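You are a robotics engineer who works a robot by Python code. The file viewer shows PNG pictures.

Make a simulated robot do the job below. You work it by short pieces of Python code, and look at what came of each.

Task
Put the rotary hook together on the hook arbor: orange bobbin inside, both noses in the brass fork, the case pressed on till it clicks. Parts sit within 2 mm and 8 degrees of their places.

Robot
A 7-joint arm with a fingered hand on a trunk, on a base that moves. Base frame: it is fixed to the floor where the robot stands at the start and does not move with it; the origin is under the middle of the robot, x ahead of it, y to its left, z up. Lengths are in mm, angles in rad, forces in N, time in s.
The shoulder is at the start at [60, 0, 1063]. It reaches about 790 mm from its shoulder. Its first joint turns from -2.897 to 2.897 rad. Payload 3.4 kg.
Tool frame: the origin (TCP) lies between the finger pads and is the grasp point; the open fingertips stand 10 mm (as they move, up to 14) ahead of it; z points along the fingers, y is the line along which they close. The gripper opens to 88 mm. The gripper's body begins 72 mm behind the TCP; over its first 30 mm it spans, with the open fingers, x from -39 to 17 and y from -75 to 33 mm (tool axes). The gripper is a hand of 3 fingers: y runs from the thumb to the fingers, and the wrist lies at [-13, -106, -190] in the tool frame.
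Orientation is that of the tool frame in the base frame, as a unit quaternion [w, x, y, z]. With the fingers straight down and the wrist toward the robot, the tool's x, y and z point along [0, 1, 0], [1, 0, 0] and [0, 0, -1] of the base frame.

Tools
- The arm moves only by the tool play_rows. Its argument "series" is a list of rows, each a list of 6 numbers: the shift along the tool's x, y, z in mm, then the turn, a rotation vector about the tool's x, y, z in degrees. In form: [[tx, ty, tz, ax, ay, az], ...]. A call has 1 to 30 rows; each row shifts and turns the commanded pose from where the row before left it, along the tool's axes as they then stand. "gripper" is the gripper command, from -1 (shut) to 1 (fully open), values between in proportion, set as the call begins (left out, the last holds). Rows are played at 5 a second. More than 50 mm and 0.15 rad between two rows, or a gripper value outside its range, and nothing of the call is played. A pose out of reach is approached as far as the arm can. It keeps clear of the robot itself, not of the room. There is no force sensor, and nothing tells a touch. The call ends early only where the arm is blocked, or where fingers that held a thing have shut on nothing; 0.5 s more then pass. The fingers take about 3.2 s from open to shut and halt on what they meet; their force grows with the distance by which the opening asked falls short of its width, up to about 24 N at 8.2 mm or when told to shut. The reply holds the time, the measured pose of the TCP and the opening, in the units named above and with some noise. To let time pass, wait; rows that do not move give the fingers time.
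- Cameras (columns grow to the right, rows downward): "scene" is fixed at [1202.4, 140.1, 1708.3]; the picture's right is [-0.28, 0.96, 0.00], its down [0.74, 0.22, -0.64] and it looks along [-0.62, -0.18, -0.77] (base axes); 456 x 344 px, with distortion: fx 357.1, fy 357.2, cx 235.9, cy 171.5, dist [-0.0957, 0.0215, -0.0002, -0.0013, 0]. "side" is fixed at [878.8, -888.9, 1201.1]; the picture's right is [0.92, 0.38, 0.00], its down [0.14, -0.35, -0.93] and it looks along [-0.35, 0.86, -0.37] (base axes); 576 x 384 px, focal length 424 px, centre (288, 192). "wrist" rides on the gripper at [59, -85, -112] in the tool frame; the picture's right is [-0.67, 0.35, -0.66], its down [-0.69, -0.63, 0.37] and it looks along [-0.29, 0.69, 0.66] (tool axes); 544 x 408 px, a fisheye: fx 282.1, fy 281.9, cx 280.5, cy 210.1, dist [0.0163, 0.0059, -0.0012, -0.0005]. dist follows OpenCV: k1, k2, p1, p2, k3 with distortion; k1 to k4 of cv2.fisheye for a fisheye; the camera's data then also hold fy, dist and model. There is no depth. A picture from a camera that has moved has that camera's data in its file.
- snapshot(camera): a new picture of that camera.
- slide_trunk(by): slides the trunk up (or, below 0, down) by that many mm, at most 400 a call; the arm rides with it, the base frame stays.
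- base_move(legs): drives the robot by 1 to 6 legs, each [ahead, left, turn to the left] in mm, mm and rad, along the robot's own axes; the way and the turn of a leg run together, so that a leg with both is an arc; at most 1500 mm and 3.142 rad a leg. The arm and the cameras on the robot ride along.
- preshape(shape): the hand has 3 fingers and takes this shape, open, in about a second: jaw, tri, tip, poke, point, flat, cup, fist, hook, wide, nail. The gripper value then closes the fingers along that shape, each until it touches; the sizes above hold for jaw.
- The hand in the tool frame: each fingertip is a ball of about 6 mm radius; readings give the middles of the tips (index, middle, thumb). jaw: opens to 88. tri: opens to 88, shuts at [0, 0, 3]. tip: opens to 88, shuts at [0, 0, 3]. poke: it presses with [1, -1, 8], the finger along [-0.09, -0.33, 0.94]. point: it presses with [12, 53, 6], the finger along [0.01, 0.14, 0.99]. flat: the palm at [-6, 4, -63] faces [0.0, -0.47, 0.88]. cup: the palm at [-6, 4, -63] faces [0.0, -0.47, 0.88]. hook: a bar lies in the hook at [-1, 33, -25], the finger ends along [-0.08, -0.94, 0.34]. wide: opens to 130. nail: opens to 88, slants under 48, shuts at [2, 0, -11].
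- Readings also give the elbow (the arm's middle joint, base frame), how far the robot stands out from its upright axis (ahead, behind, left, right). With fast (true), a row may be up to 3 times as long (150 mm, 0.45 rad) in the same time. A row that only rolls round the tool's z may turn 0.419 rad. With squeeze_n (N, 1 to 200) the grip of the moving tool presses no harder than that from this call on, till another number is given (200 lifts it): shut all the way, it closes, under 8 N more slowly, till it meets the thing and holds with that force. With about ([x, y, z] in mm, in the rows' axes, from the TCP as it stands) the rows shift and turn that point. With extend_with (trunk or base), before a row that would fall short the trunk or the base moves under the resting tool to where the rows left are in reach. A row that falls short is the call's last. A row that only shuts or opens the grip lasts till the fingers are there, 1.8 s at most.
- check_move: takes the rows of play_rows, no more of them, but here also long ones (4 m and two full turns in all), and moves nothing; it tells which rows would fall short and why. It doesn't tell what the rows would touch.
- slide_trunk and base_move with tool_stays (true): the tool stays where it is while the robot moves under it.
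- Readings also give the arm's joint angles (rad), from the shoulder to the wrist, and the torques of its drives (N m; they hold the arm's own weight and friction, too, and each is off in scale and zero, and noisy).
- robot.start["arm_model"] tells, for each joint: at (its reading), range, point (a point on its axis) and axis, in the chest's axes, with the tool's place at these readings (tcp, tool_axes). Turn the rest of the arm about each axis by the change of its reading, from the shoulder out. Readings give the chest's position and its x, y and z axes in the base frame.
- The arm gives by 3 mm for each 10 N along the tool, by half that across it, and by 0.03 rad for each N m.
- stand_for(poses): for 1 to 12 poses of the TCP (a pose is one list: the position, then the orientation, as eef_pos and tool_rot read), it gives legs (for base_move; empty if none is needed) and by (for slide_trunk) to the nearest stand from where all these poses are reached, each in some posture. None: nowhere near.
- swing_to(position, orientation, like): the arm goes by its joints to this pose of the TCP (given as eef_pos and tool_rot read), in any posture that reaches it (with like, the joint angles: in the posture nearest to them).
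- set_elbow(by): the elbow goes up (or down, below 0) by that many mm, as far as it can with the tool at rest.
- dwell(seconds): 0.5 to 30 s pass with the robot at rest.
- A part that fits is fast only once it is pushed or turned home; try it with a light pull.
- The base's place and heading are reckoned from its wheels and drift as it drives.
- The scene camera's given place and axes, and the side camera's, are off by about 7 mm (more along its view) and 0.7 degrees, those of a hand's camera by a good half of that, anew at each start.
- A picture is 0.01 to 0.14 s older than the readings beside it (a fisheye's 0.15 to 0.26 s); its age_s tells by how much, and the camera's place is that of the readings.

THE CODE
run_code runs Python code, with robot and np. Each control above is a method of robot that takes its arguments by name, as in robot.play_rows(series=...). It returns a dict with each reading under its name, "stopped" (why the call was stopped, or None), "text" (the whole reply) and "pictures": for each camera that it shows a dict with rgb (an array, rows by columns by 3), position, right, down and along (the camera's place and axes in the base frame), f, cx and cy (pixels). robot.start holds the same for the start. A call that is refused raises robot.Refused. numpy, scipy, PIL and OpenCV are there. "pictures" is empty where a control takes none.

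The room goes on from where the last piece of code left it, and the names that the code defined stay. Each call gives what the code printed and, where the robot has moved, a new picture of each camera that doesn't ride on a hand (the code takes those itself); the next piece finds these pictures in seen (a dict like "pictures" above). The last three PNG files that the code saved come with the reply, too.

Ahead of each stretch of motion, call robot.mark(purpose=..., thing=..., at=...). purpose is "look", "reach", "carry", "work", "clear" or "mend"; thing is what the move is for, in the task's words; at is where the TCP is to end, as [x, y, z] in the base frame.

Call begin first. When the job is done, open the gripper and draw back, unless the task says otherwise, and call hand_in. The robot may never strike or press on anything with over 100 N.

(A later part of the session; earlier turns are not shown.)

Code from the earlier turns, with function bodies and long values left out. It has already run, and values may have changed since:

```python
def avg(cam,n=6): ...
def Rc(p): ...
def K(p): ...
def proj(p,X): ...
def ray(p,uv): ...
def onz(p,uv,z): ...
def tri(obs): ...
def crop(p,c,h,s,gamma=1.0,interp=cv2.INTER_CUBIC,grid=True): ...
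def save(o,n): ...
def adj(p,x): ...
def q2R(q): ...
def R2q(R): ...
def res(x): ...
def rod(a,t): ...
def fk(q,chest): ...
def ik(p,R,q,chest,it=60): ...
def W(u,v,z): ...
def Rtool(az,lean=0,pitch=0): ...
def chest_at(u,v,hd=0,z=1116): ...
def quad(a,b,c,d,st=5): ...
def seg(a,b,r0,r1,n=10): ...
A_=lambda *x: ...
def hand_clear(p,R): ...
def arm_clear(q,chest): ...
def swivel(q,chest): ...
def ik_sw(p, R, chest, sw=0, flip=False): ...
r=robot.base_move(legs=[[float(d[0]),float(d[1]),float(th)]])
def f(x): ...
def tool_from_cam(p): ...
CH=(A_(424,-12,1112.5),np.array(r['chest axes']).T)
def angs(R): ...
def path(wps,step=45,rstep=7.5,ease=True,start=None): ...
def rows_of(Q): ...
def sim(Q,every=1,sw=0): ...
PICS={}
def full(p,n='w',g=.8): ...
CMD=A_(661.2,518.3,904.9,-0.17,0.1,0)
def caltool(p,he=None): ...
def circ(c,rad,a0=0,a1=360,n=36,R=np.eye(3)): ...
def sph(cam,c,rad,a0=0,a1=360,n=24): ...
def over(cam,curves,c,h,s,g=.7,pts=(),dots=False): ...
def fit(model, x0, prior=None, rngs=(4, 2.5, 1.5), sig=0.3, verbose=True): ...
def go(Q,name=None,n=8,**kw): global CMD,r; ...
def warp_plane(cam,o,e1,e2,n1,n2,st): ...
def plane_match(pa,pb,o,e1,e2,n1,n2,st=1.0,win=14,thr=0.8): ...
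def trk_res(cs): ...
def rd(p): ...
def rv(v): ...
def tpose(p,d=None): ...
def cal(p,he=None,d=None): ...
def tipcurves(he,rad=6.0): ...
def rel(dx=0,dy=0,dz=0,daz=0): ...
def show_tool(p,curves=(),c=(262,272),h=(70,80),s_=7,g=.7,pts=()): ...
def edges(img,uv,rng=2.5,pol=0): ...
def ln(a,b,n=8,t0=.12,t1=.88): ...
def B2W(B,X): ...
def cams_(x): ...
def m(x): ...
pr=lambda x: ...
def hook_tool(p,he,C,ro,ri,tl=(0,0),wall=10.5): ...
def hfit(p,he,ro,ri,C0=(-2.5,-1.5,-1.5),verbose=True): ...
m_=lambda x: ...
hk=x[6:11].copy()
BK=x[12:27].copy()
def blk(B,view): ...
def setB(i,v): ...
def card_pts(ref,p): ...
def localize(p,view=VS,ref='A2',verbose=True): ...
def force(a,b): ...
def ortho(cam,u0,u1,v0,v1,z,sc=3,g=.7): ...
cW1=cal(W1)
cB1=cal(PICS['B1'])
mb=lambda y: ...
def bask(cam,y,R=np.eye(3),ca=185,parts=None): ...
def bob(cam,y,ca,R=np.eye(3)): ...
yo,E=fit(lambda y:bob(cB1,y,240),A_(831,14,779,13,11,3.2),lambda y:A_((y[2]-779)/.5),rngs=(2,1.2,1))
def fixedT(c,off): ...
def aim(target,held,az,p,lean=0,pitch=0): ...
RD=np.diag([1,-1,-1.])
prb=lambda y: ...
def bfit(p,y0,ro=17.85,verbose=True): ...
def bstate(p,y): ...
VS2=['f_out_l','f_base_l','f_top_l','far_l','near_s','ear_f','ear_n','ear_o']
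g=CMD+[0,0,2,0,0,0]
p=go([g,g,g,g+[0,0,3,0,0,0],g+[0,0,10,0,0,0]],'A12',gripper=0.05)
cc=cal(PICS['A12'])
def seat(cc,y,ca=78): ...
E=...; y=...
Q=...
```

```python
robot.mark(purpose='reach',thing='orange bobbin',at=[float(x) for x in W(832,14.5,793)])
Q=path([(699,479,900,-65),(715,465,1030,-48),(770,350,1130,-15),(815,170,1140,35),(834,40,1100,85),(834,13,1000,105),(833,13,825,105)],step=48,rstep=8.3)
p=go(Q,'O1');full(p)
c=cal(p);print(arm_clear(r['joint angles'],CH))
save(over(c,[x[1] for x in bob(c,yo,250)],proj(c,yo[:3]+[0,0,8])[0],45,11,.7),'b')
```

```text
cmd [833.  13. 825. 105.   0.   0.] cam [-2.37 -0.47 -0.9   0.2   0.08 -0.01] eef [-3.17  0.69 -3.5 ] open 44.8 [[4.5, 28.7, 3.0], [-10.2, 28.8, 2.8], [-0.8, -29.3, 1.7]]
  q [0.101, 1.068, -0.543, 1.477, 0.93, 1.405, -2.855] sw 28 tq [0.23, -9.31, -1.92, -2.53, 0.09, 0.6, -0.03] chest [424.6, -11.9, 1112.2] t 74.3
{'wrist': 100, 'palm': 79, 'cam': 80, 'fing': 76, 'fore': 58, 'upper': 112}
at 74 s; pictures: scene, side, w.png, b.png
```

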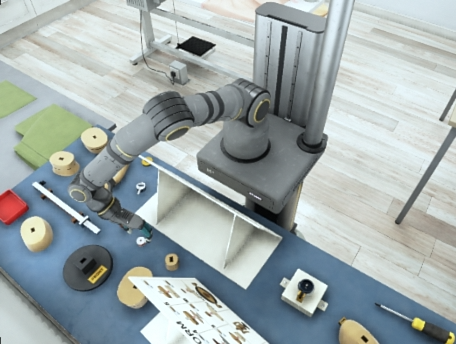

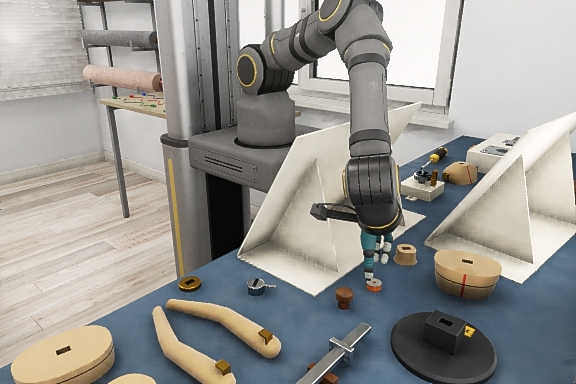

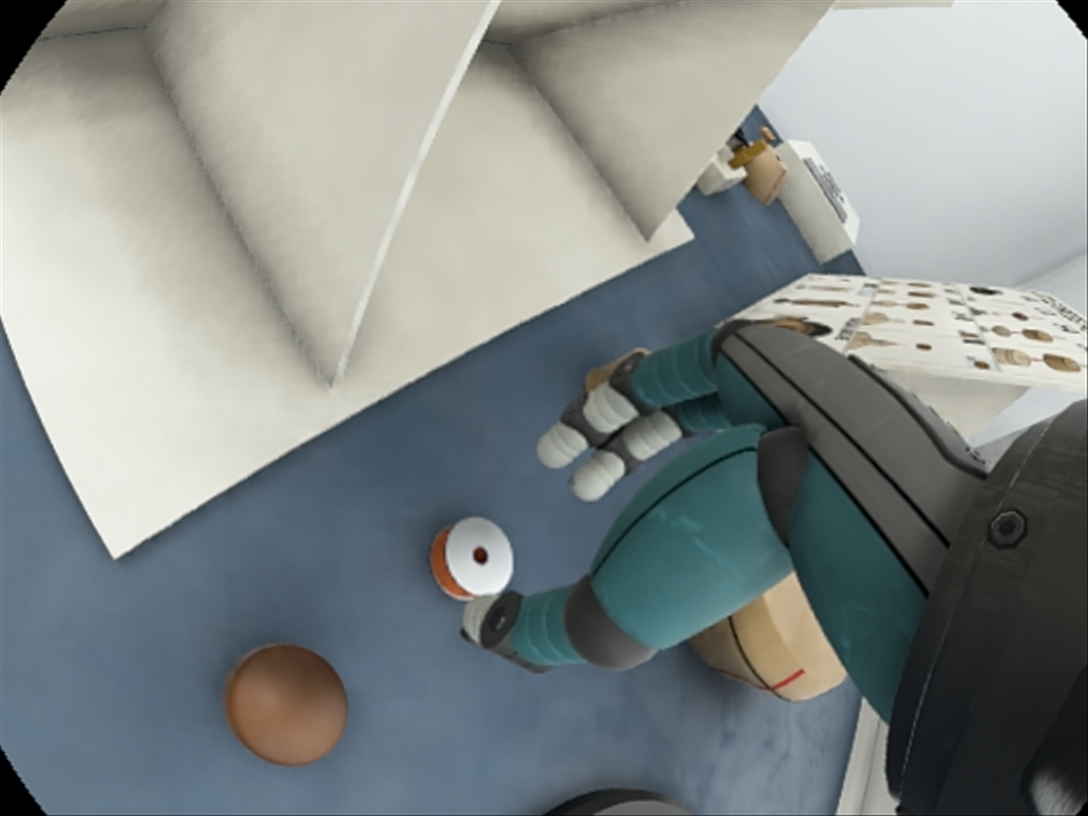

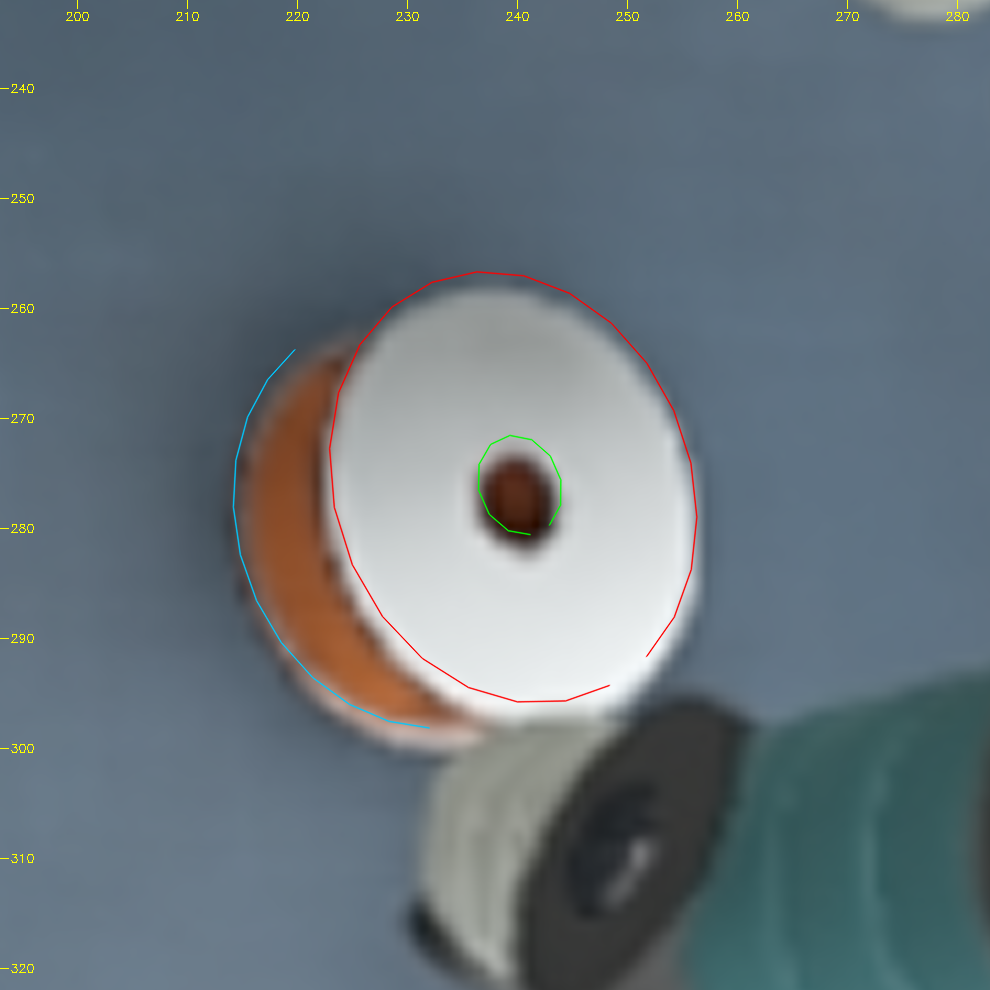

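```python
def bob(cam,y,ca,R=np.eye(3)):
    C=y[:3];ro,h,rh=y[3:6];up=R[:,2]
    return [(cam,circ(C+h*up,ro,ca+125,ca+400,28,R),1),(cam,circ(C+h*up,rh,0,330,12,R),-1),(cam,circ(C,ro,ca+15,ca+60,6,R),1)]
cO=cal(PICS['O1'])
yo1,E=fit(lambda y:bob(cO,y,250),yo+[1,0,.5,0,0,0],lambda y:A_((y[2]-779.5)/.1),rngs=(2,1.2,1))
cB2=cal(PICS['B2']);yo2,E=fit(lambda y:bob(cB2,y,245),yo+[0,0,.5,0,0,0],lambda y:A_((y[2]-779.5)/.1),rngs=(3,1.2,1))
print(tri([(cO,proj(cO,yo1[:3]+[0,0,yo1[4]])[0]),(cB1,proj(cB1,yo[:3]+[0,0,yo[4]])[0]),(cB2,proj(cB2,yo2[:3]+[0,0,yo2[4]])[0]),(cW1,(93.3,224.6))]))
g=aim(yo1[:3],(-1.8,-0.8,13.2),105,PICS['O1']);print(g)
p=go(path([g+[0,0,12,0,0,0],g],step=14),'O2',gripper=-0.17)
ct=caltool(p)
def bobt(ct,y,R=RD):
    C=y[:3];ro,h,rh=y[3:6];up=R[:,2]
    return [(ct,circ(C+h*up,ro,-60,70,16,R),1),(ct,circ(C+h*up,ro,160,225,10,R),1),(ct,circ(C+h*up,rh,0,330,12,R),-1)]
yo_t,E=fit(lambda y:bobt(ct,y),np.r_[-1.8,-.8,13.2,yo1[3:]],lambda y:A_((y[3]-yo1[3])/.01,(y[4]-yo1[4])/.01),rngs=(4,2,1.2))
save(show_tool(p,[c[1] for c in bobt(ct,yo_t)],c=(265,265),h=(50,55),s_=8),'a')
```

```text
fit [833.05  13.52 779.5   12.57  10.62   2.92] 
 sd [0.11 0.18 0.1  0.06 0.27 0.07] rms px [0.12, 0.16, 0.23]
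fit [833.1   14.09 779.5   12.66  10.47   3.11] 
 sd [0.22 0.35 0.1  0.1  0.19 0.12] rms px [0.09, 0.08, 0.33]
(array([832.57,  14.92, 789.14]), [array([ 0.01, -1.59]), array([-0.19,  0.26]), array([-1.16, -0.19]), array([ 0.89, -0.5 ])])
[833.88  13.72 794.9  105.     0.     0.  ]
cmd [833.88  13.72 794.9  105.     0.     0.  ] cam [-2.45 -0.09 -1.67  0.19  0.04  0.  ] eef [-1.51  1.5  -1.9 ] open 38.0 [[5.4, 25.3, 3.2], [-8.7, 24.1, 2.4], [-0.4, -25.4, 2.1]]
  q [0.129, 1.15, -0.506, 1.422, 0.949, 1.367, -2.862] sw 27 tq [0.33, -9.0, -1.7, -2.52, 0.07, 0.61, -0.02] chest [424.6, -11.9, 1112.2] t 76.9
fit [-0.66 -0.56 13.68 12.57 10.62  3.01] 
 sd [0.22 0.32 0.43 0.01 0.01 0.07] rms px [0.22, 0.16, 0.16]
at 77 s; pictures: scene, side, a.png
```

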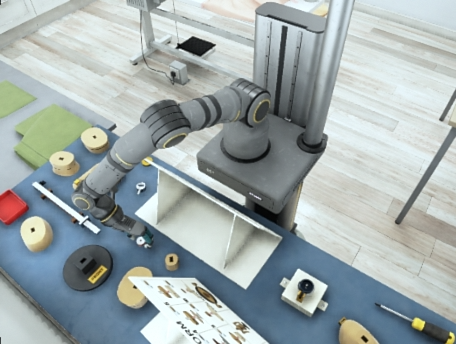

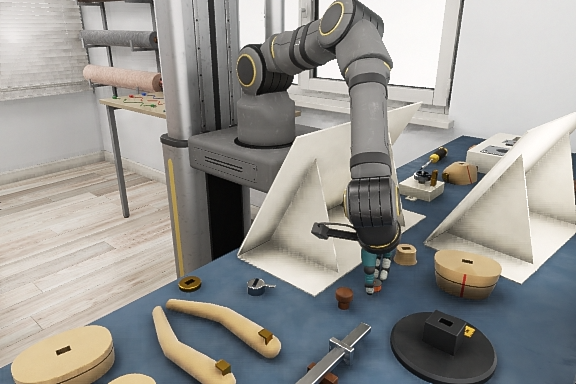

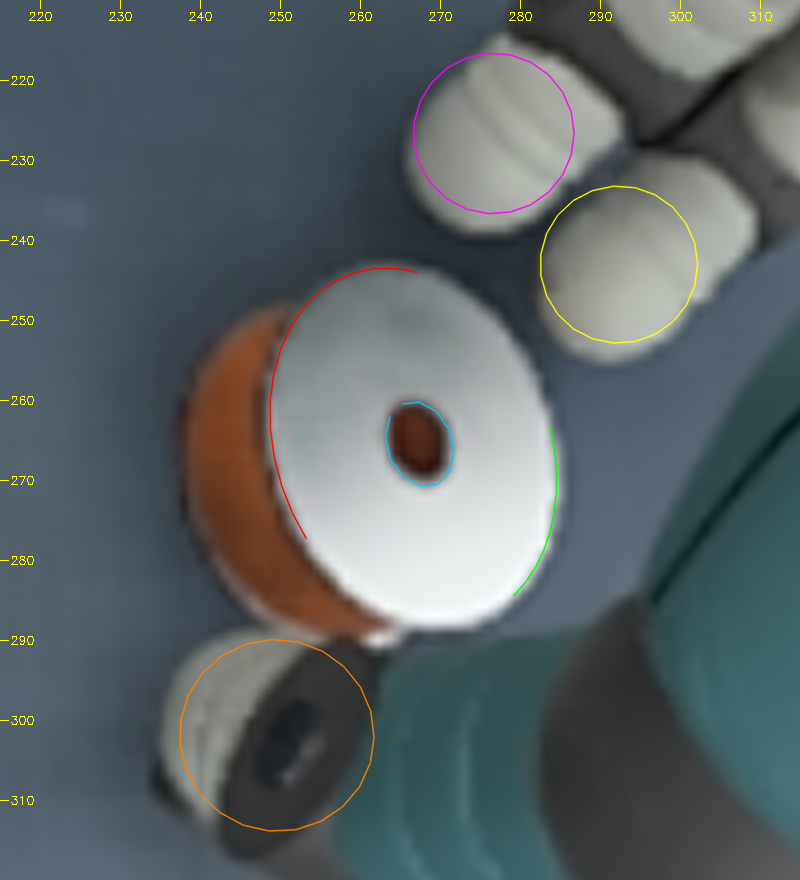

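```python
g=rel(1.0,0,1.4)
p=go([g]*5,'O3',gripper=-1,squeeze_n=8)
def ofit(p,y0,verbose=True):
    ct=caltool(p)
    def mdl(y):
        R=rv(A_(y[6],y[7],0))@RD;C=y[:3]+y[4]*R[:,2]
        return [(ct,circ(C,y[3],-48,55,16,R),0),(ct,circ(C,y[3],180,228,10,R),0),(ct,circ(C,y[5],0,330,12,R),-1)]
    y,E=fit(mdl,np.r_[y0,0,0][:8],lambda y:np.r_[(y[3]-yo1[3])/.01,(y[4]-yo1[4])/.01,y[6:]/.03],rngs=(3,1.5,1.2),verbose=verbose)
    return y,mdl(y),E
yo3,cv_,E=ofit(p,np.r_[-1.8,-.8,12.4,yo1[3:]])
im=[show_tool(p,[c[1] for c in cv_],c=(265,265),h=(50,55),s_=7,pts=np.vstack(E))]
if 15<r['opening']<26:
    robot.mark(purpose='carry',thing='orange bobbin',at=[float(x) for x in W(697,480,848)])
    p=go(path([CMD+[0,0,20,0,0,0]],step=9),'O4')
    yo4,cv_,E=ofit(p,yo3)
    im.append(show_tool(p,[c[1] for c in cv_],c=(265,265),h=(50,55),s_=7,pts=np.vstack(E)))
save(np.hstack(im),'a')
```

```text
cmd [832.91  13.46 793.5  105.     0.     0.  ] cam [-0.82  0.41 -1.84  0.17  0.03  0.04] eef [-2.5   1.28 -1.4 ] open 19.9 [[5.5, 15.3, 3.0], [-10.0, 14.1, 2.4], [-0.4, -15.8, 1.4]]
  q [0.112, 1.159, -0.529, 1.424, 0.97, 1.377, -2.875] sw 29 tq [0.27, -9.14, -1.9, -2.57, 0.08, 0.54, -0.04] chest [424.6, -11.9, 1112.1] t 79.0
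fit [-0.12 -0.07 11.79 12.57 10.62  3.03  0.02  0.02] 
 sd [0.55 0.76 0.9  0.01 0.01 0.07 0.01 0.01] rms px [0.19, 0.25, 0.17]
cmd [832.91  13.46 813.5  105.     0.     0.  ] cam [-0.97  0.26 -2.18  0.21  0.05 -0.05] eef [-1.48  0.79 -1.6 ] open 19.8 [[5.5, 15.3, 3.0], [-10.0, 14.1, 2.4], [-0.4, -15.8, 1.4]]
  q [0.103, 1.105, -0.539, 1.454, 0.949, 1.396, -2.861] sw 28 tq [0.31, -9.12, -1.86, -2.7, 0.09, 0.62, -0.01] chest [424.6, -11.9, 1112.1] t 80.8
fit [-1.13  0.62 13.18 12.57 10.62  3.08  0.01  0.01] 
 sd [0.64 0.87 1.04 0.01 0.01 0.07 0.02 0.01] rms px [0.24, 0.35, 0.18]
at 81 s; pictures: scene, side, a.png
```

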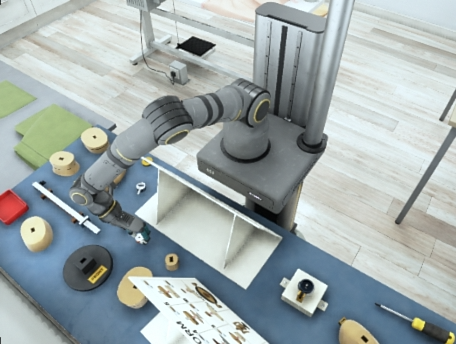

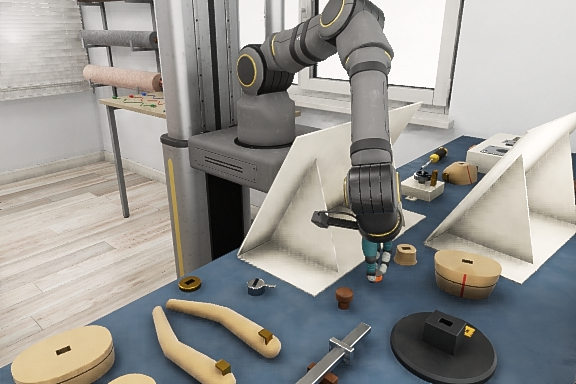

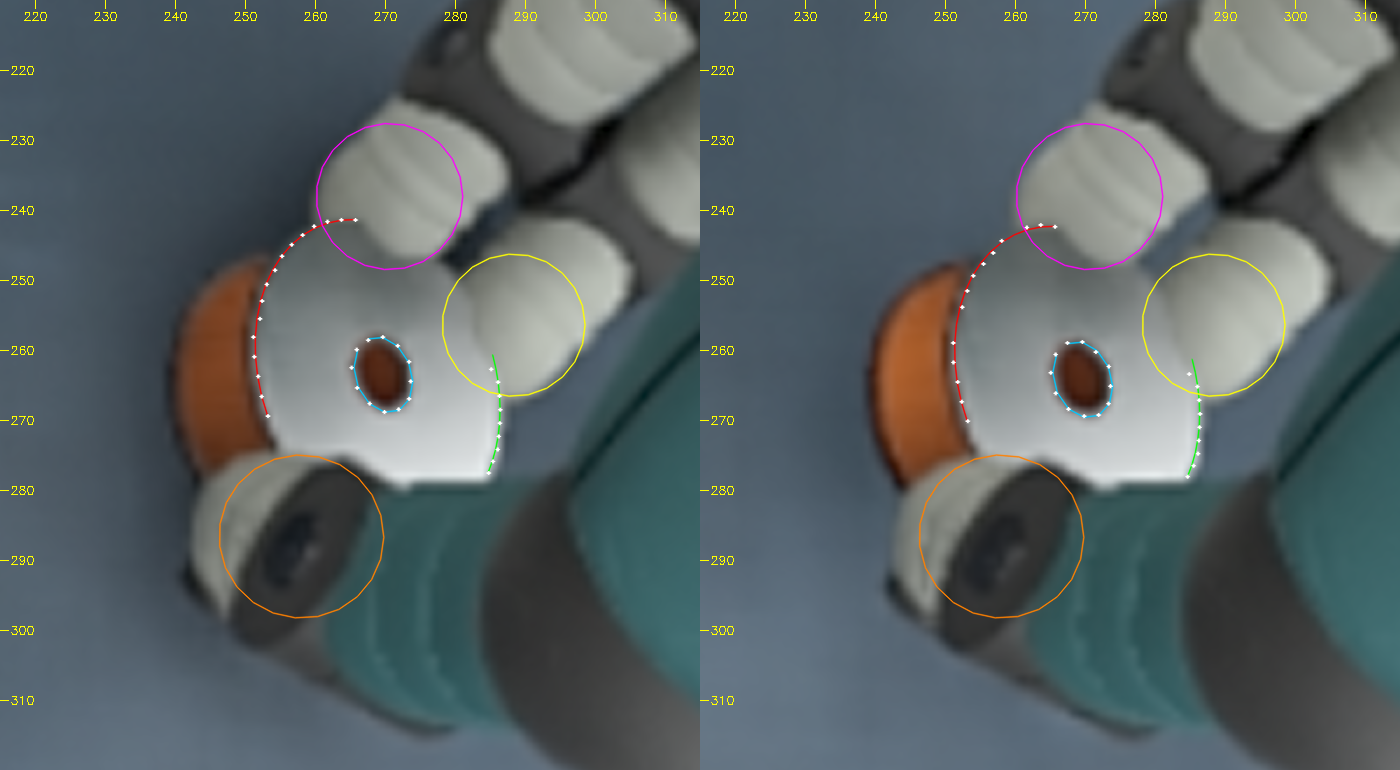

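```python
Q=path([(834,13,1000,105),(834,40,1100,85),(815,170,1140,35),(770,350,1130,-15),(715,465,1030,-48),(698.5,480,920,-65),(698,480,868,-65)],step=46,rstep=8.0)
print(len(Q))
p=go(Q,'A13');full(p)
localize(p,verbose=False);yo5,cv_,E=ofit(p,yo4)
def ostate(p,y):
    pt,Rt=tpose(p);R=Rt@rv(A_(y[6],y[7],0))@RD;c=pt+Rt@y[:3]-BK[:3];print('bottom',c,'up',R[:,2]*57.3);return c
ostate(p,yo5)
cc=cal(p);SB=BK[:3]+[-.55,-.08,28.9]
save(np.hstack([over(cc,[circ(SB,17.8),circ(SB,15.3),circ(SB+[0,0,3.4],1.9)],(250,260),(55,60),7,.5),show_tool(p,[c_[1] for c_ in cv_],c=(250,260),h=(55,60),s_=7,g=.6,pts=np.vstack(E))]),'b')
```

```text
29
cmd [698. 480. 868. -65.   0.   0.] cam [-1.97  0.61  0.62 -0.06 -0.08  0.2 ] eef [-2.53  1.79 -0.6 ] open 20.1 [[5.5, 15.3, 3.0], [-9.5, 13.4, 2.7], [0.1, -17.4, 1.6]]
  q [-0.693, 1.052, 0.726, 1.44, -1.007, 1.56, 2.843] sw -35 tq [0.48, -9.05, 2.13, -2.78, -0.12, 0.58, -0.03] chest [425.7, -10.1, 1112.0] t 88.5
d [ 0.9  -0.74  0.54] [-0.02 -0.18  0.15] card n 40 rms 0.09994501197055666 pose-cmd [-1.35  0.46  0.55]
fit [ 0.46 -3.13  9.78 12.57 10.62  3.03  0.07 -0.03] 
 sd [0.54 0.83 0.93 0.01 0.01 0.07 0.02 0.01] rms px [0.38, 0.39, 0.26]
bottom [ 0.36  4.09 50.95] up [ 3.39 -3.09 57.12]
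at 89 s; pictures: scene, side, w.png, b.png
```

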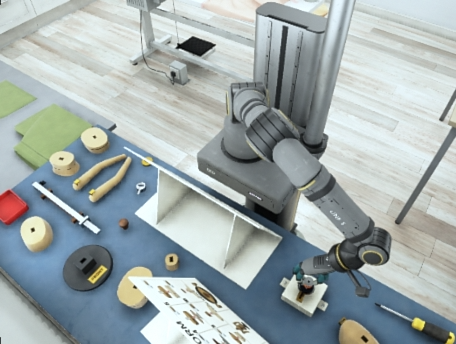

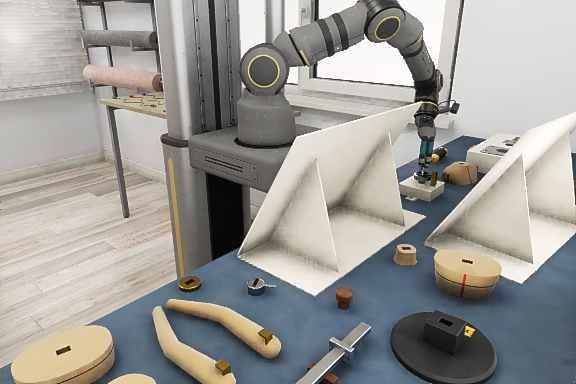

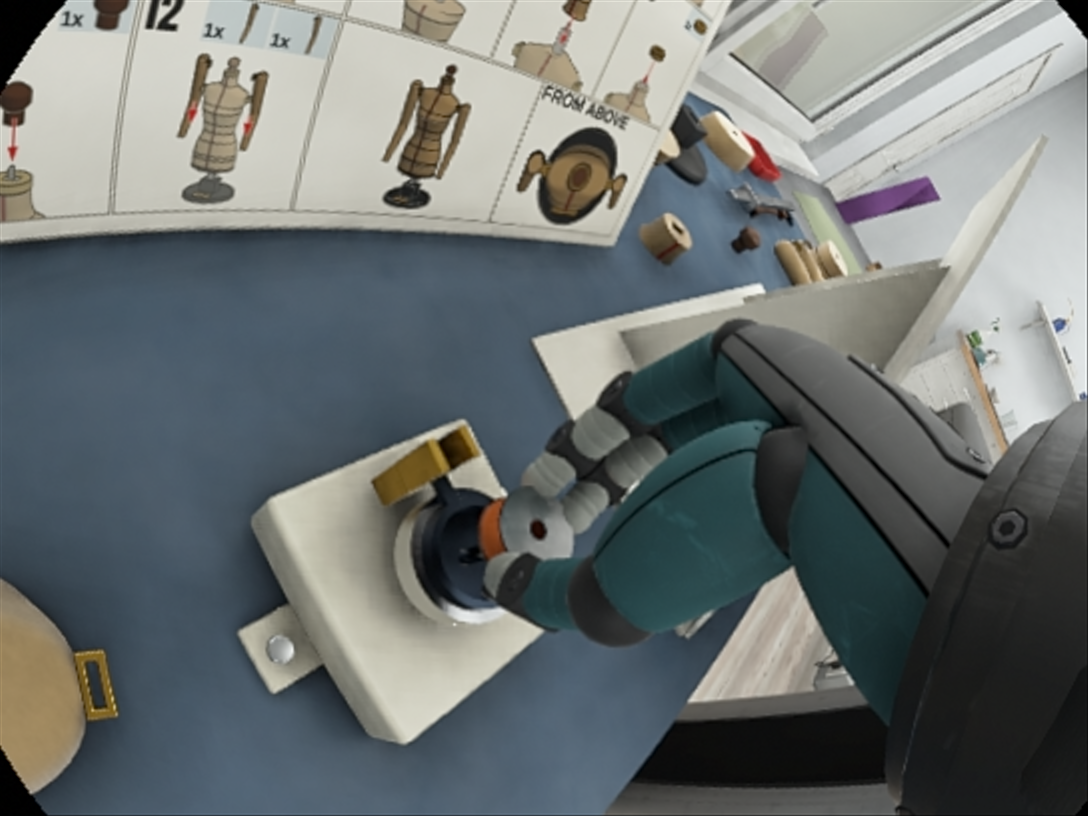

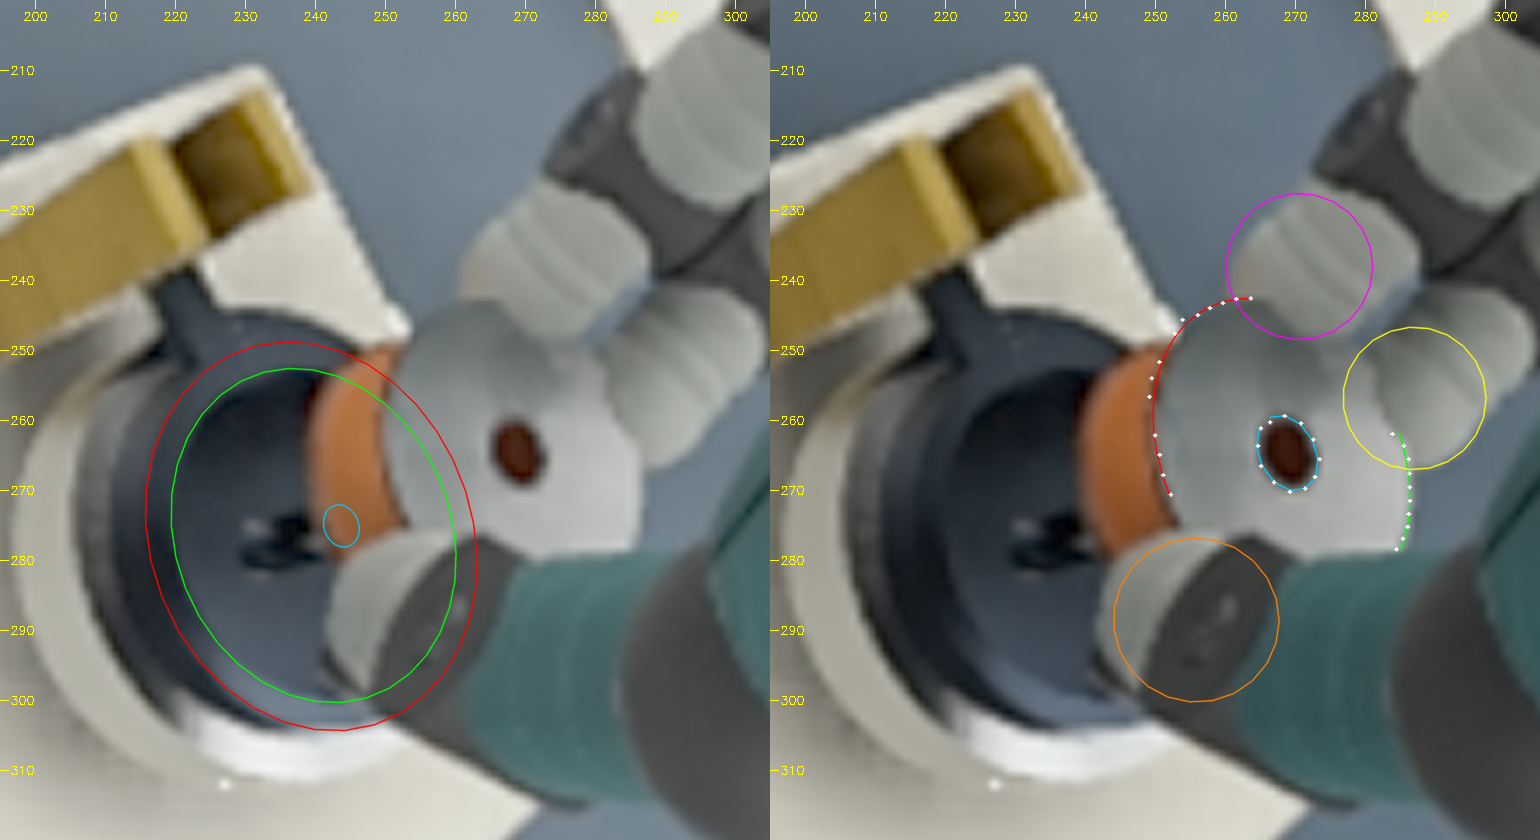

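```python
def hole(p,zt=1.9):
    ct=caltool(p);y,_=fit(lambda y:[(ct,circ((y[0],y[1],zt),y[2],0,330,12,RD),-1)],[-1.2,-.3,3],rngs=(2.5,1.2),verbose=False);return A_(y[0],y[1],zt)
for k in ('O3','O4','A13'): print(k,hole(PICS[k]))
def ost(p):
    pt,Rt=tpose(p);h=hole(p);c=pt+Rt@(h+[0,0,10.6])-BK[:3]-[-.5,-.1,0];print('hole',h,'bottom rel post',c);return c
c=ost(PICS['A13'])
g=CMD+[-c[0],-c[1],-(c[2]-36),0,0,0]
p=go(path([g+[0,0,6,0,0,0],g],step=5,ease=False),'A14')
localize(p,VS2,verbose=False);c=ost(p);print('push',force(PICS['A13'],p))
cc=cal(p)
save(np.hstack([over(cc,[circ(SB,17.8),circ(SB,15.3),circ(SB+[0,0,3.4],1.9)],(255,260),(50,55),7,.5),crop(p,(255,260),(50,55),7,.5)]),'b')
```

```text
O3 [-0.67  0.61  1.9 ]
O4 [-0.8   0.22  1.9 ]
A13 [-0.72 -0.35  1.9 ]
hole [-0.72 -0.35  1.9 ] bottom rel post [ 0.97  1.19 48.22]
cmd [697.03 478.81 855.78 -65.     0.     0.  ] cam [-2.73  0.91  0.15  0.09  0.01  0.25] eef [-2.43  0.34 -0.88] open 18.9 [[5.5, 15.3, 3.0], [-9.8, 14.7, 4.4], [0.1, -17.4, 1.6]]
  q [-0.703, 1.077, 0.71, 1.44, -1.014, 1.538, 2.857] sw -35 tq [0.29, -9.0, 2.3, -2.65, -0.08, 0.61, -0.03] chest [425.7, -10.1, 1111.9] t 90.2
d [ 0.43 -0.07  0.01] [-0.   -0.22  0.06] card n 31 rms 0.09606556024713017 pose-cmd [-2.15  0.56 -0.35]
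hole [-1.1  -0.47  1.9 ] bottom rel post [-1.19  0.05 35.1 ]
push [-0.52 -0.05  0.16]
at 90 s; pictures: scene, side, b.png
```

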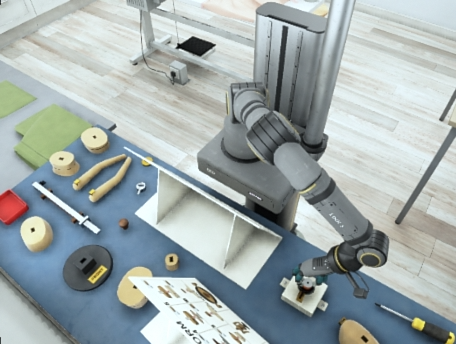

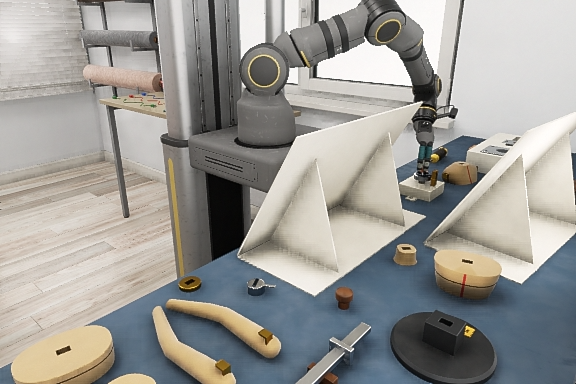

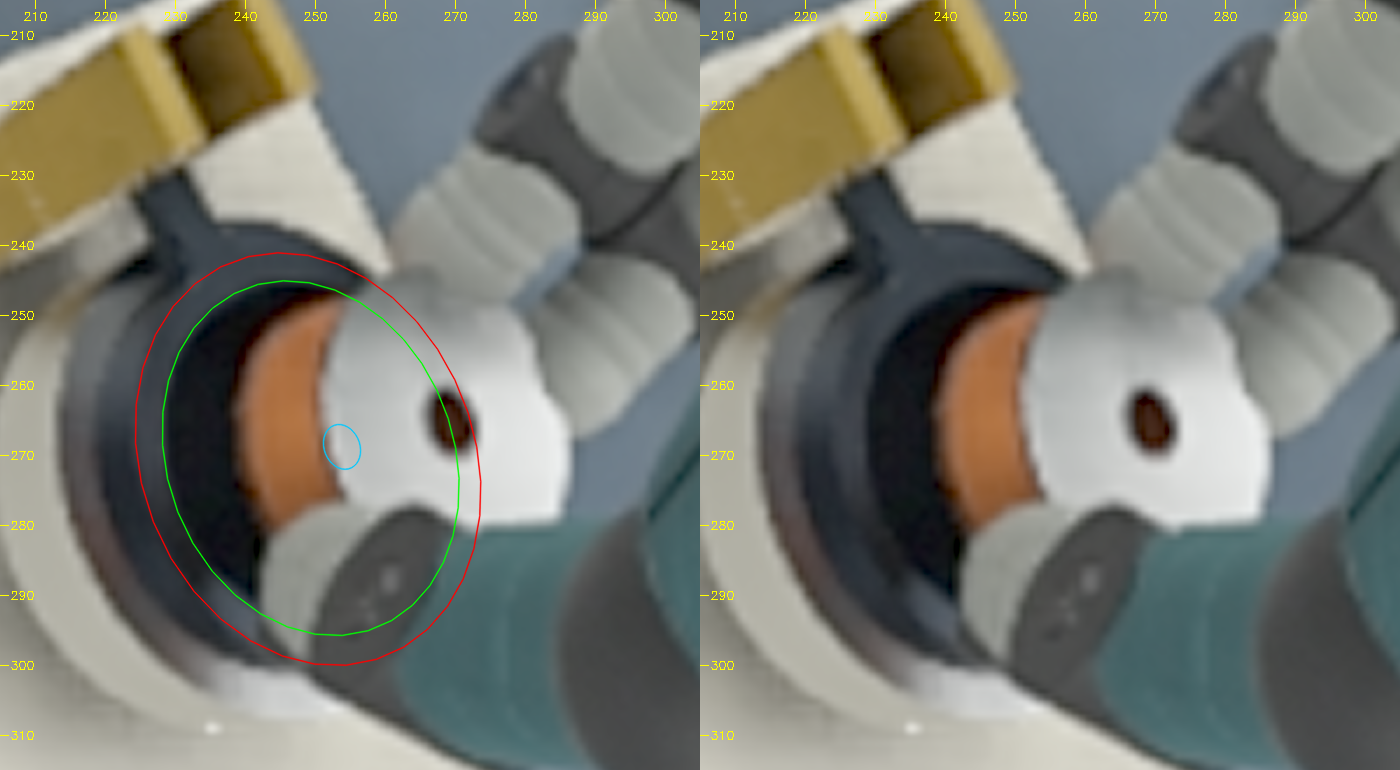

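```python
g=CMD+[0.8,-0.1,-8.2,0,0,0]
p=go([g+[0,0,7.5,0,0,0],g+[0,0,5.5,0,0,0],g+[0,0,3.5,0,0,0],g+[0,0,1.6,0,0,0],g],'A15')
localize(p,VS2,verbose=False);c=ost(p);print('push',force(PICS['A14'],p))
cc=cal(p)
save(np.hstack([over(cc,[circ(SB,17.8),circ(SB,15.3),circ(SB+[0,0,3.4],1.9)],(255,260),(50,55),7,.5),crop(p,(255,260),(50,55),7,.5)]),'b')
```

```text
cmd [697.83 478.71 847.58 -65.     0.     0.  ] cam [-2.06  0.71  0.37  0.03 -0.08  0.18] eef [-2.55 -0.28 -0.28] open 19.0 [[5.5, 15.3, 3.0], [-9.9, 13.9, 3.5], [-1.5, -16.3, 1.8]]
  q [-0.709, 1.094, 0.7, 1.429, -1.021, 1.529, 2.857] sw -35 tq [0.1, -7.48, 1.82, -2.38, 0.02, -0.35, -0.02] chest [425.4, -10.4, 1112.0] t 91.9
d [ 0.84 -0.29  0.44] [-0.06 -0.17  0.06] card n 30 rms 0.09647474062025305 pose-cmd [-1.47 -0.08  0.48]
hole [-1.09 -0.68  1.9 ] bottom rel post [ 0.22 -0.52 27.73]
push [ 0.82  1.65 -5.18]
at 92 s; pictures: scene, side, b.png
```

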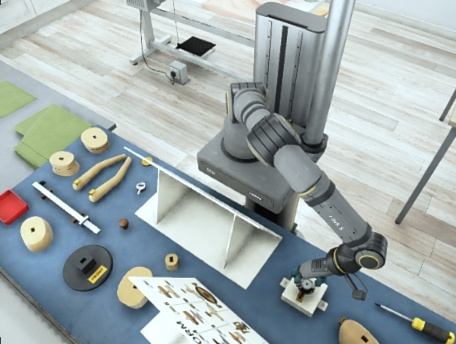

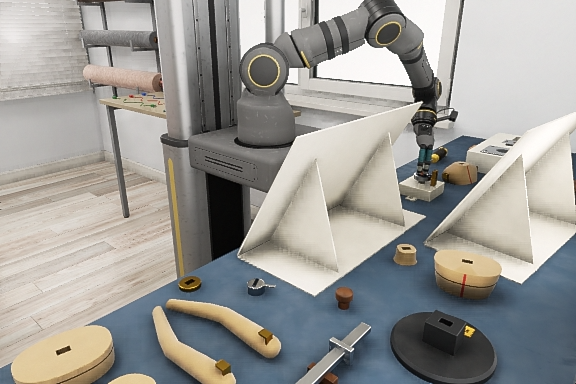

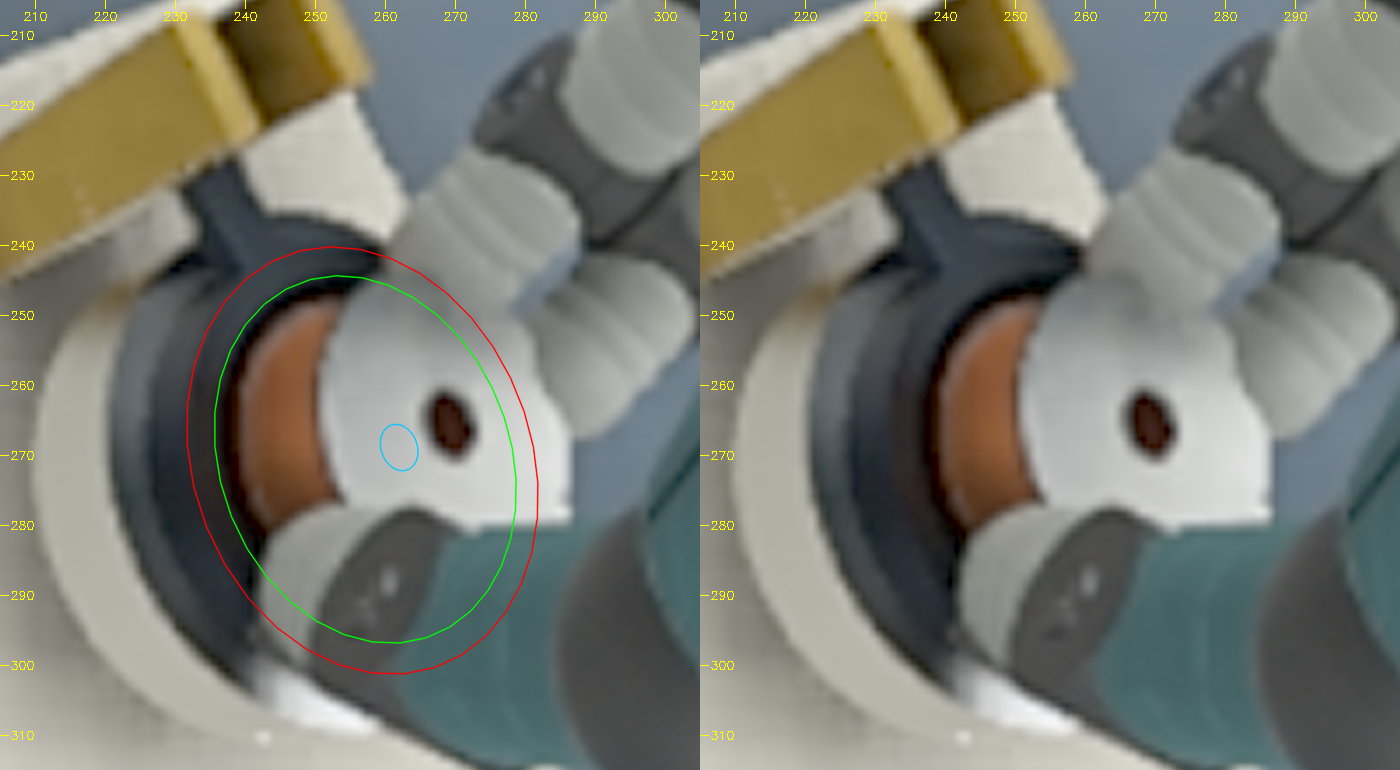

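```python
robot.mark(purpose='clear',thing='orange bobbin',at=[float(x) for x in W(698,479,900)])
g=CMD+[0,0,1.2,0,0,0]
p=go([g,g,g,g+[0,0,3,0,0,0],g+[0,0,10,0,0,0]],'A16',gripper=-0.05)
localize(p,VS2,verbose=False);cc=cal(p)
save(np.hstack([crop(p,(250,260),(55,65),7,.7),over(cc,[circ(SB,17.8),circ(SB,15.3),circ(SB+[0,0,3.4],1.9),circ(SB+[0,0,0.3],12.57)],(250,260),(55,65),7,.5)]),'b')
save(np.hstack([crop(avg('side',8),(423,174),20,16),crop(avg('scene',8),(305,288),20,16)]),'c')
y,E=fit(lambda y:[(cc,circ(SB+y[:3],12.57,0,350,36,rv(A_(y[3],y[4],0))),1)],[0,0,.3,0,0],lambda y:np.r_[y[:2]/.5,y[3:]/.05],rngs=(3,1.5))
```

```text
cmd [697.83 478.71 858.78 -65.     0.     0.  ] cam [-3.65  0.66 -2.15  0.04 -0.08  0.33] eef [-3.39  0.91 -2.68] open 43.0 [[4.8, 27.0, 3.3], [-10.0, 27.7, 2.6], [0.1, -28.0, 2.7]]
  q [-0.705, 1.072, 0.705, 1.442, -1.009, 1.536, 2.854] sw -35 tq [0.22, -8.92, 2.15, -2.68, -0.08, 0.57, -0.02] chest [425.7, -10.1, 1112.0] t 93.8
d [ 1.15 -0.47 -0.17] [-0.08 -0.19  0.12] card n 32 rms 0.11472840884250518 pose-cmd [-2.37  0.31 -2.59]
fit [ 0.28  0.18  1.35 -0.01  0.  ] 
 sd [0.08 0.36 0.47 0.01 0.01] rms px [0.14]
at 94 s; pictures: scene, side, b.png, c.png
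```

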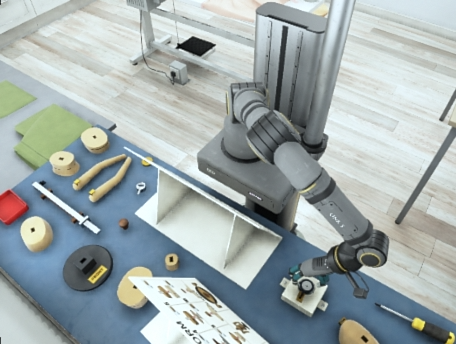

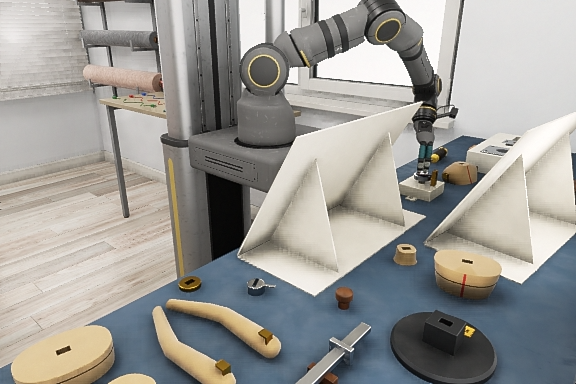

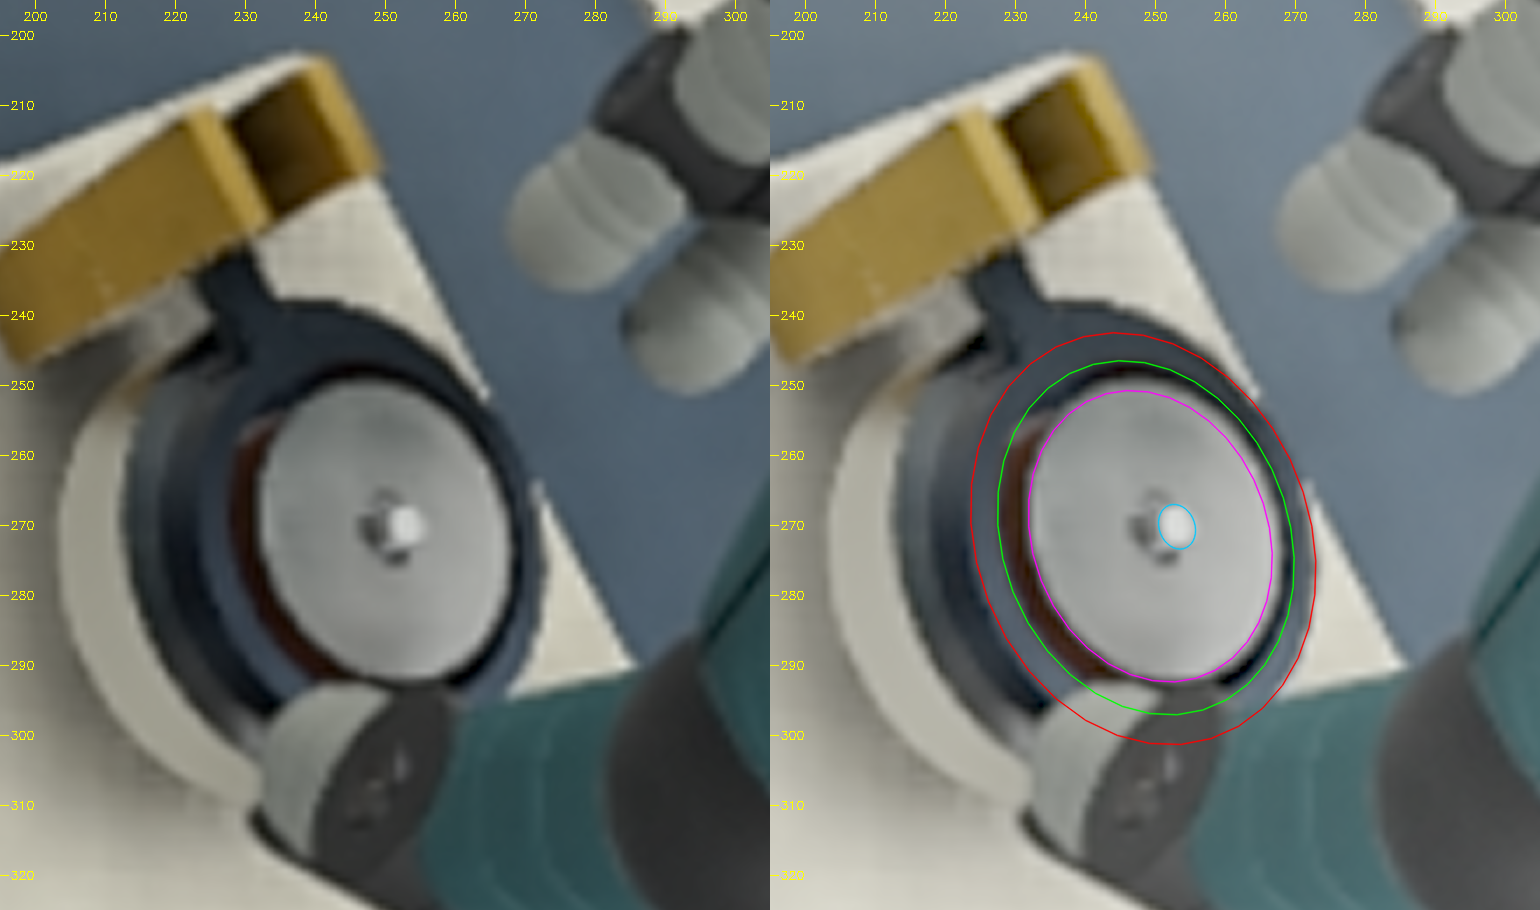

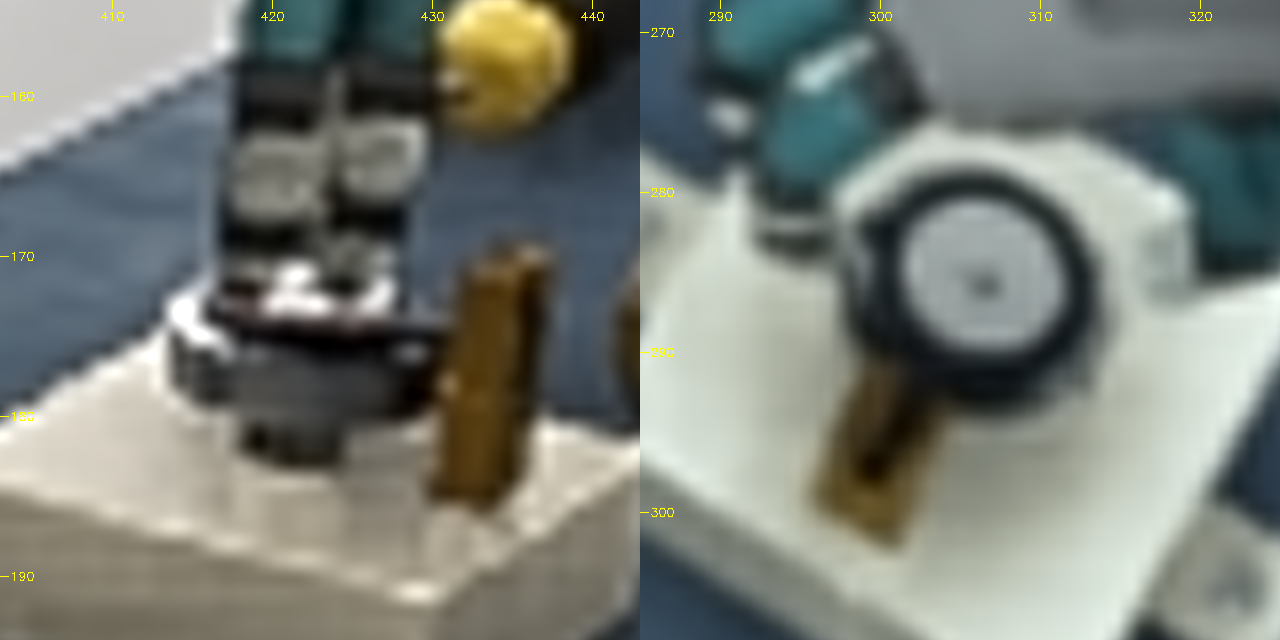

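```python
Q=path([(698,479,900,-65),(715,465,1030,-48),(770,350,1130,-20),(800,130,1140,15),(775,-90,1125,55),(715,-190,1020,80),(690,-180,900,85),(687,-135,835,85)],step=49,rstep=8.4)
print(len(Q));sim(Q,3,0);sim(Q[17:],1,38);print(robot.check_move(series=rows_of(Q))['text'])
sim([A_(686,-127,796,85,0,0)],1,38);sim([A_(686,-127,796,85,0,0)],1,45)
for az in (50,55,60):
    for sw in (0,-25,-45):
        q=ik_sw(W(695,480,847),Rtool(az),CH,sw);print(az,sw,q,arm_clear(q,CH))
print(onz(cB1,[(44.2,226.3),(17,241)],792.5),onz(cW1,[(104.1,342.3),(106.1,321.5)],794))
```

```text
26
0 [698. 479. 883. -65.   0.   0.] [-1.19  0.86 -0.    1.44 -0.47  1.34  2.55] ('fing', 89)
3 [ 713.  467. 1023.  -49.    0.    0.] [-1.17  0.48 -0.    1.57 -0.57  1.44  2.22] ('fing', 67)
6 [ 760.  380. 1121.  -26.    0.    0.] [-1.02  0.02 -0.05  1.86 -0.68  1.24  1.64] ('fing', 92)
9 [ 790.  245. 1137.   -3.    0.    0.] [-0.45 -0.38  0.    2.19 -0.41  0.79  0.71] ('fing', 95)
12 [ 799.  101. 1140.   20.    0.    0.] [ 0.31 -0.35  0.    2.16  0.5   0.86 -0.9 ] ('fing', 99)
15 [ 785.  -38. 1132.   44.    0.    0.] [ 0.79  0.06  0.    1.78  0.66  1.35 -1.72] ('fing', 91)
18 [ 748. -152. 1088.   69.    0.    0.] [ 0.99  0.5   0.    1.33  0.52  1.7  -2.22] ('fing', 73)
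21 [ 700. -188.  965.   83.    0.    0.] [ 1.07  0.74  0.    1.36  0.36  1.59 -2.61] ('fing', 54)
24 [ 687. -147.  847.   85.    0.    0.] [ 1.04  0.87  0.    1.58  0.38  1.26 -2.74] ('fing', 44)
25 [ 687. -135.  835.   85.    0.    0.] [ 1.03  0.88  0.    1.62  0.39  1.21 -2.75] ('fing', 40)
0 [ 766. -117. 1115.   61.    0.    0.] [ 0.11  0.65 -1.2   1.45  1.06  1.91 -2.32] ('fing', 101)
1 [ 748. -152. 1088.   69.    0.    0.] [ 0.33  0.73 -1.05  1.33  1.    1.96 -2.5 ] ('fing', 73)
2 [ 729. -179. 1054.   76.    0.    0.] [ 0.47  0.82 -0.95  1.26  0.94  1.96 -2.66] ('fing', 57)
3 [ 712. -190. 1011.   81.    0.    0.] [ 0.51  0.88 -0.9   1.28  0.88  1.9  -2.81] ('fing', 56)
4 [ 700. -188.  965.   83.    0.    0.] [ 0.52  0.93 -0.87  1.36  0.87  1.81 -2.92] ('fing', 54)
5 [ 692. -183.  918.   85.    0.    0.] [ 0.53  0.99 -0.82  1.42  0.87  1.71 -3.  ] ('fing', 53)
6 [ 688. -168.  873.   85.    0.    0.] [ 0.52  1.05 -0.78  1.49  0.91  1.6  -3.05] ('fing', 51)
7 [ 687. -147.  847.   85.    0.    0.] [ 0.47  1.06 -0.77  1.58  0.95  1.53 -3.08] ('fing', 44)
8 [ 687. -135.  835.   85.    0.    0.] [ 0.45  1.07 -0.76  1.62  0.97  1.49 -3.1 ] ('fing', 40)
every row is in reach
fingertips at the last pose, as now bent (base frame): [[608.0, -329.0, 828.0], [622.0, -334.0, 828.0], [590.0, -381.0, 829.0]]
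0 [ 686. -127.  796.   85.    0.    0.] [ 0.47  1.15 -0.7   1.61  1.01  1.42 -3.13] ('fore', 36)
0 [ 686. -127.  796.   85.    0.    0.] [ 0.4   1.22 -0.81  1.61  1.11  1.49  3.12] ('fore', 24)
50 0 [-0.98  0.57 -0.    2.21 -2.9   0.28  3.  ] {'wrist': 34, 'palm': 64, 'cam': 90, 'fing': 92, 'fore': 42, 'upper': 208}
50 -25 [-0.32  0.71  0.68  2.21 -2.34  0.48  2.14] {'wrist': 34, 'palm': 64, 'cam': 90, 'fing': 92, 'fore': 42, 'upper': 184}
50 -45 [-0.02  0.96  1.    2.21 -2.25  0.69  1.8 ] {'wrist': 34, 'palm': 64, 'cam': 90, 'fing': 92, 'fore': 37, 'upper': 142}
55 0 [-0.95  0.57 -0.    2.21  3.13  0.28 -3.13] {'wrist': 28, 'palm': 63, 'cam': 84, 'fing': 91, 'fore': 33, 'upper': 208}
55 -25 [-0.29  0.71  0.68  2.21 -2.43  0.42  2.12] {'wrist': 28, 'palm': 63, 'cam': 84, 'fing': 91, 'fore': 33, 'upper': 183}
55 -45 [ 0.    0.96  1.    2.21 -2.27  0.62  1.72] {'wrist': 28, 'palm': 63, 'cam': 84, 'fing': 91, 'fore': 30, 'upper': 142}
60 0 [-0.92  0.57 -0.    2.2   2.87  0.28 -2.98] {'wrist': 21, 'palm': 62, 'cam': 79, 'fing': 90, 'fore': 25, 'upper': 208}
60 -25 [-0.27  0.71  0.68  2.2  -2.52  0.35  2.11] {'wrist': 21, 'palm': 62, 'cam': 79, 'fing': 90, 'fore': 25, 'upper': 182}
60 -45 [ 0.03  0.96  0.99  2.2  -2.28  0.55  1.63] {'wrist': 21, 'palm': 62, 'cam': 79, 'fing': 90, 'fore': 22, 'upper': 141}
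[[ 717.98 -110.35  792.5 ]
 [ 701.32 -119.97  792.5 ]] [[ 685.96 -127.31  794.  ]
 [ 716.37 -110.02  794.  ]]
at 94 s; pictures: scene, side
```

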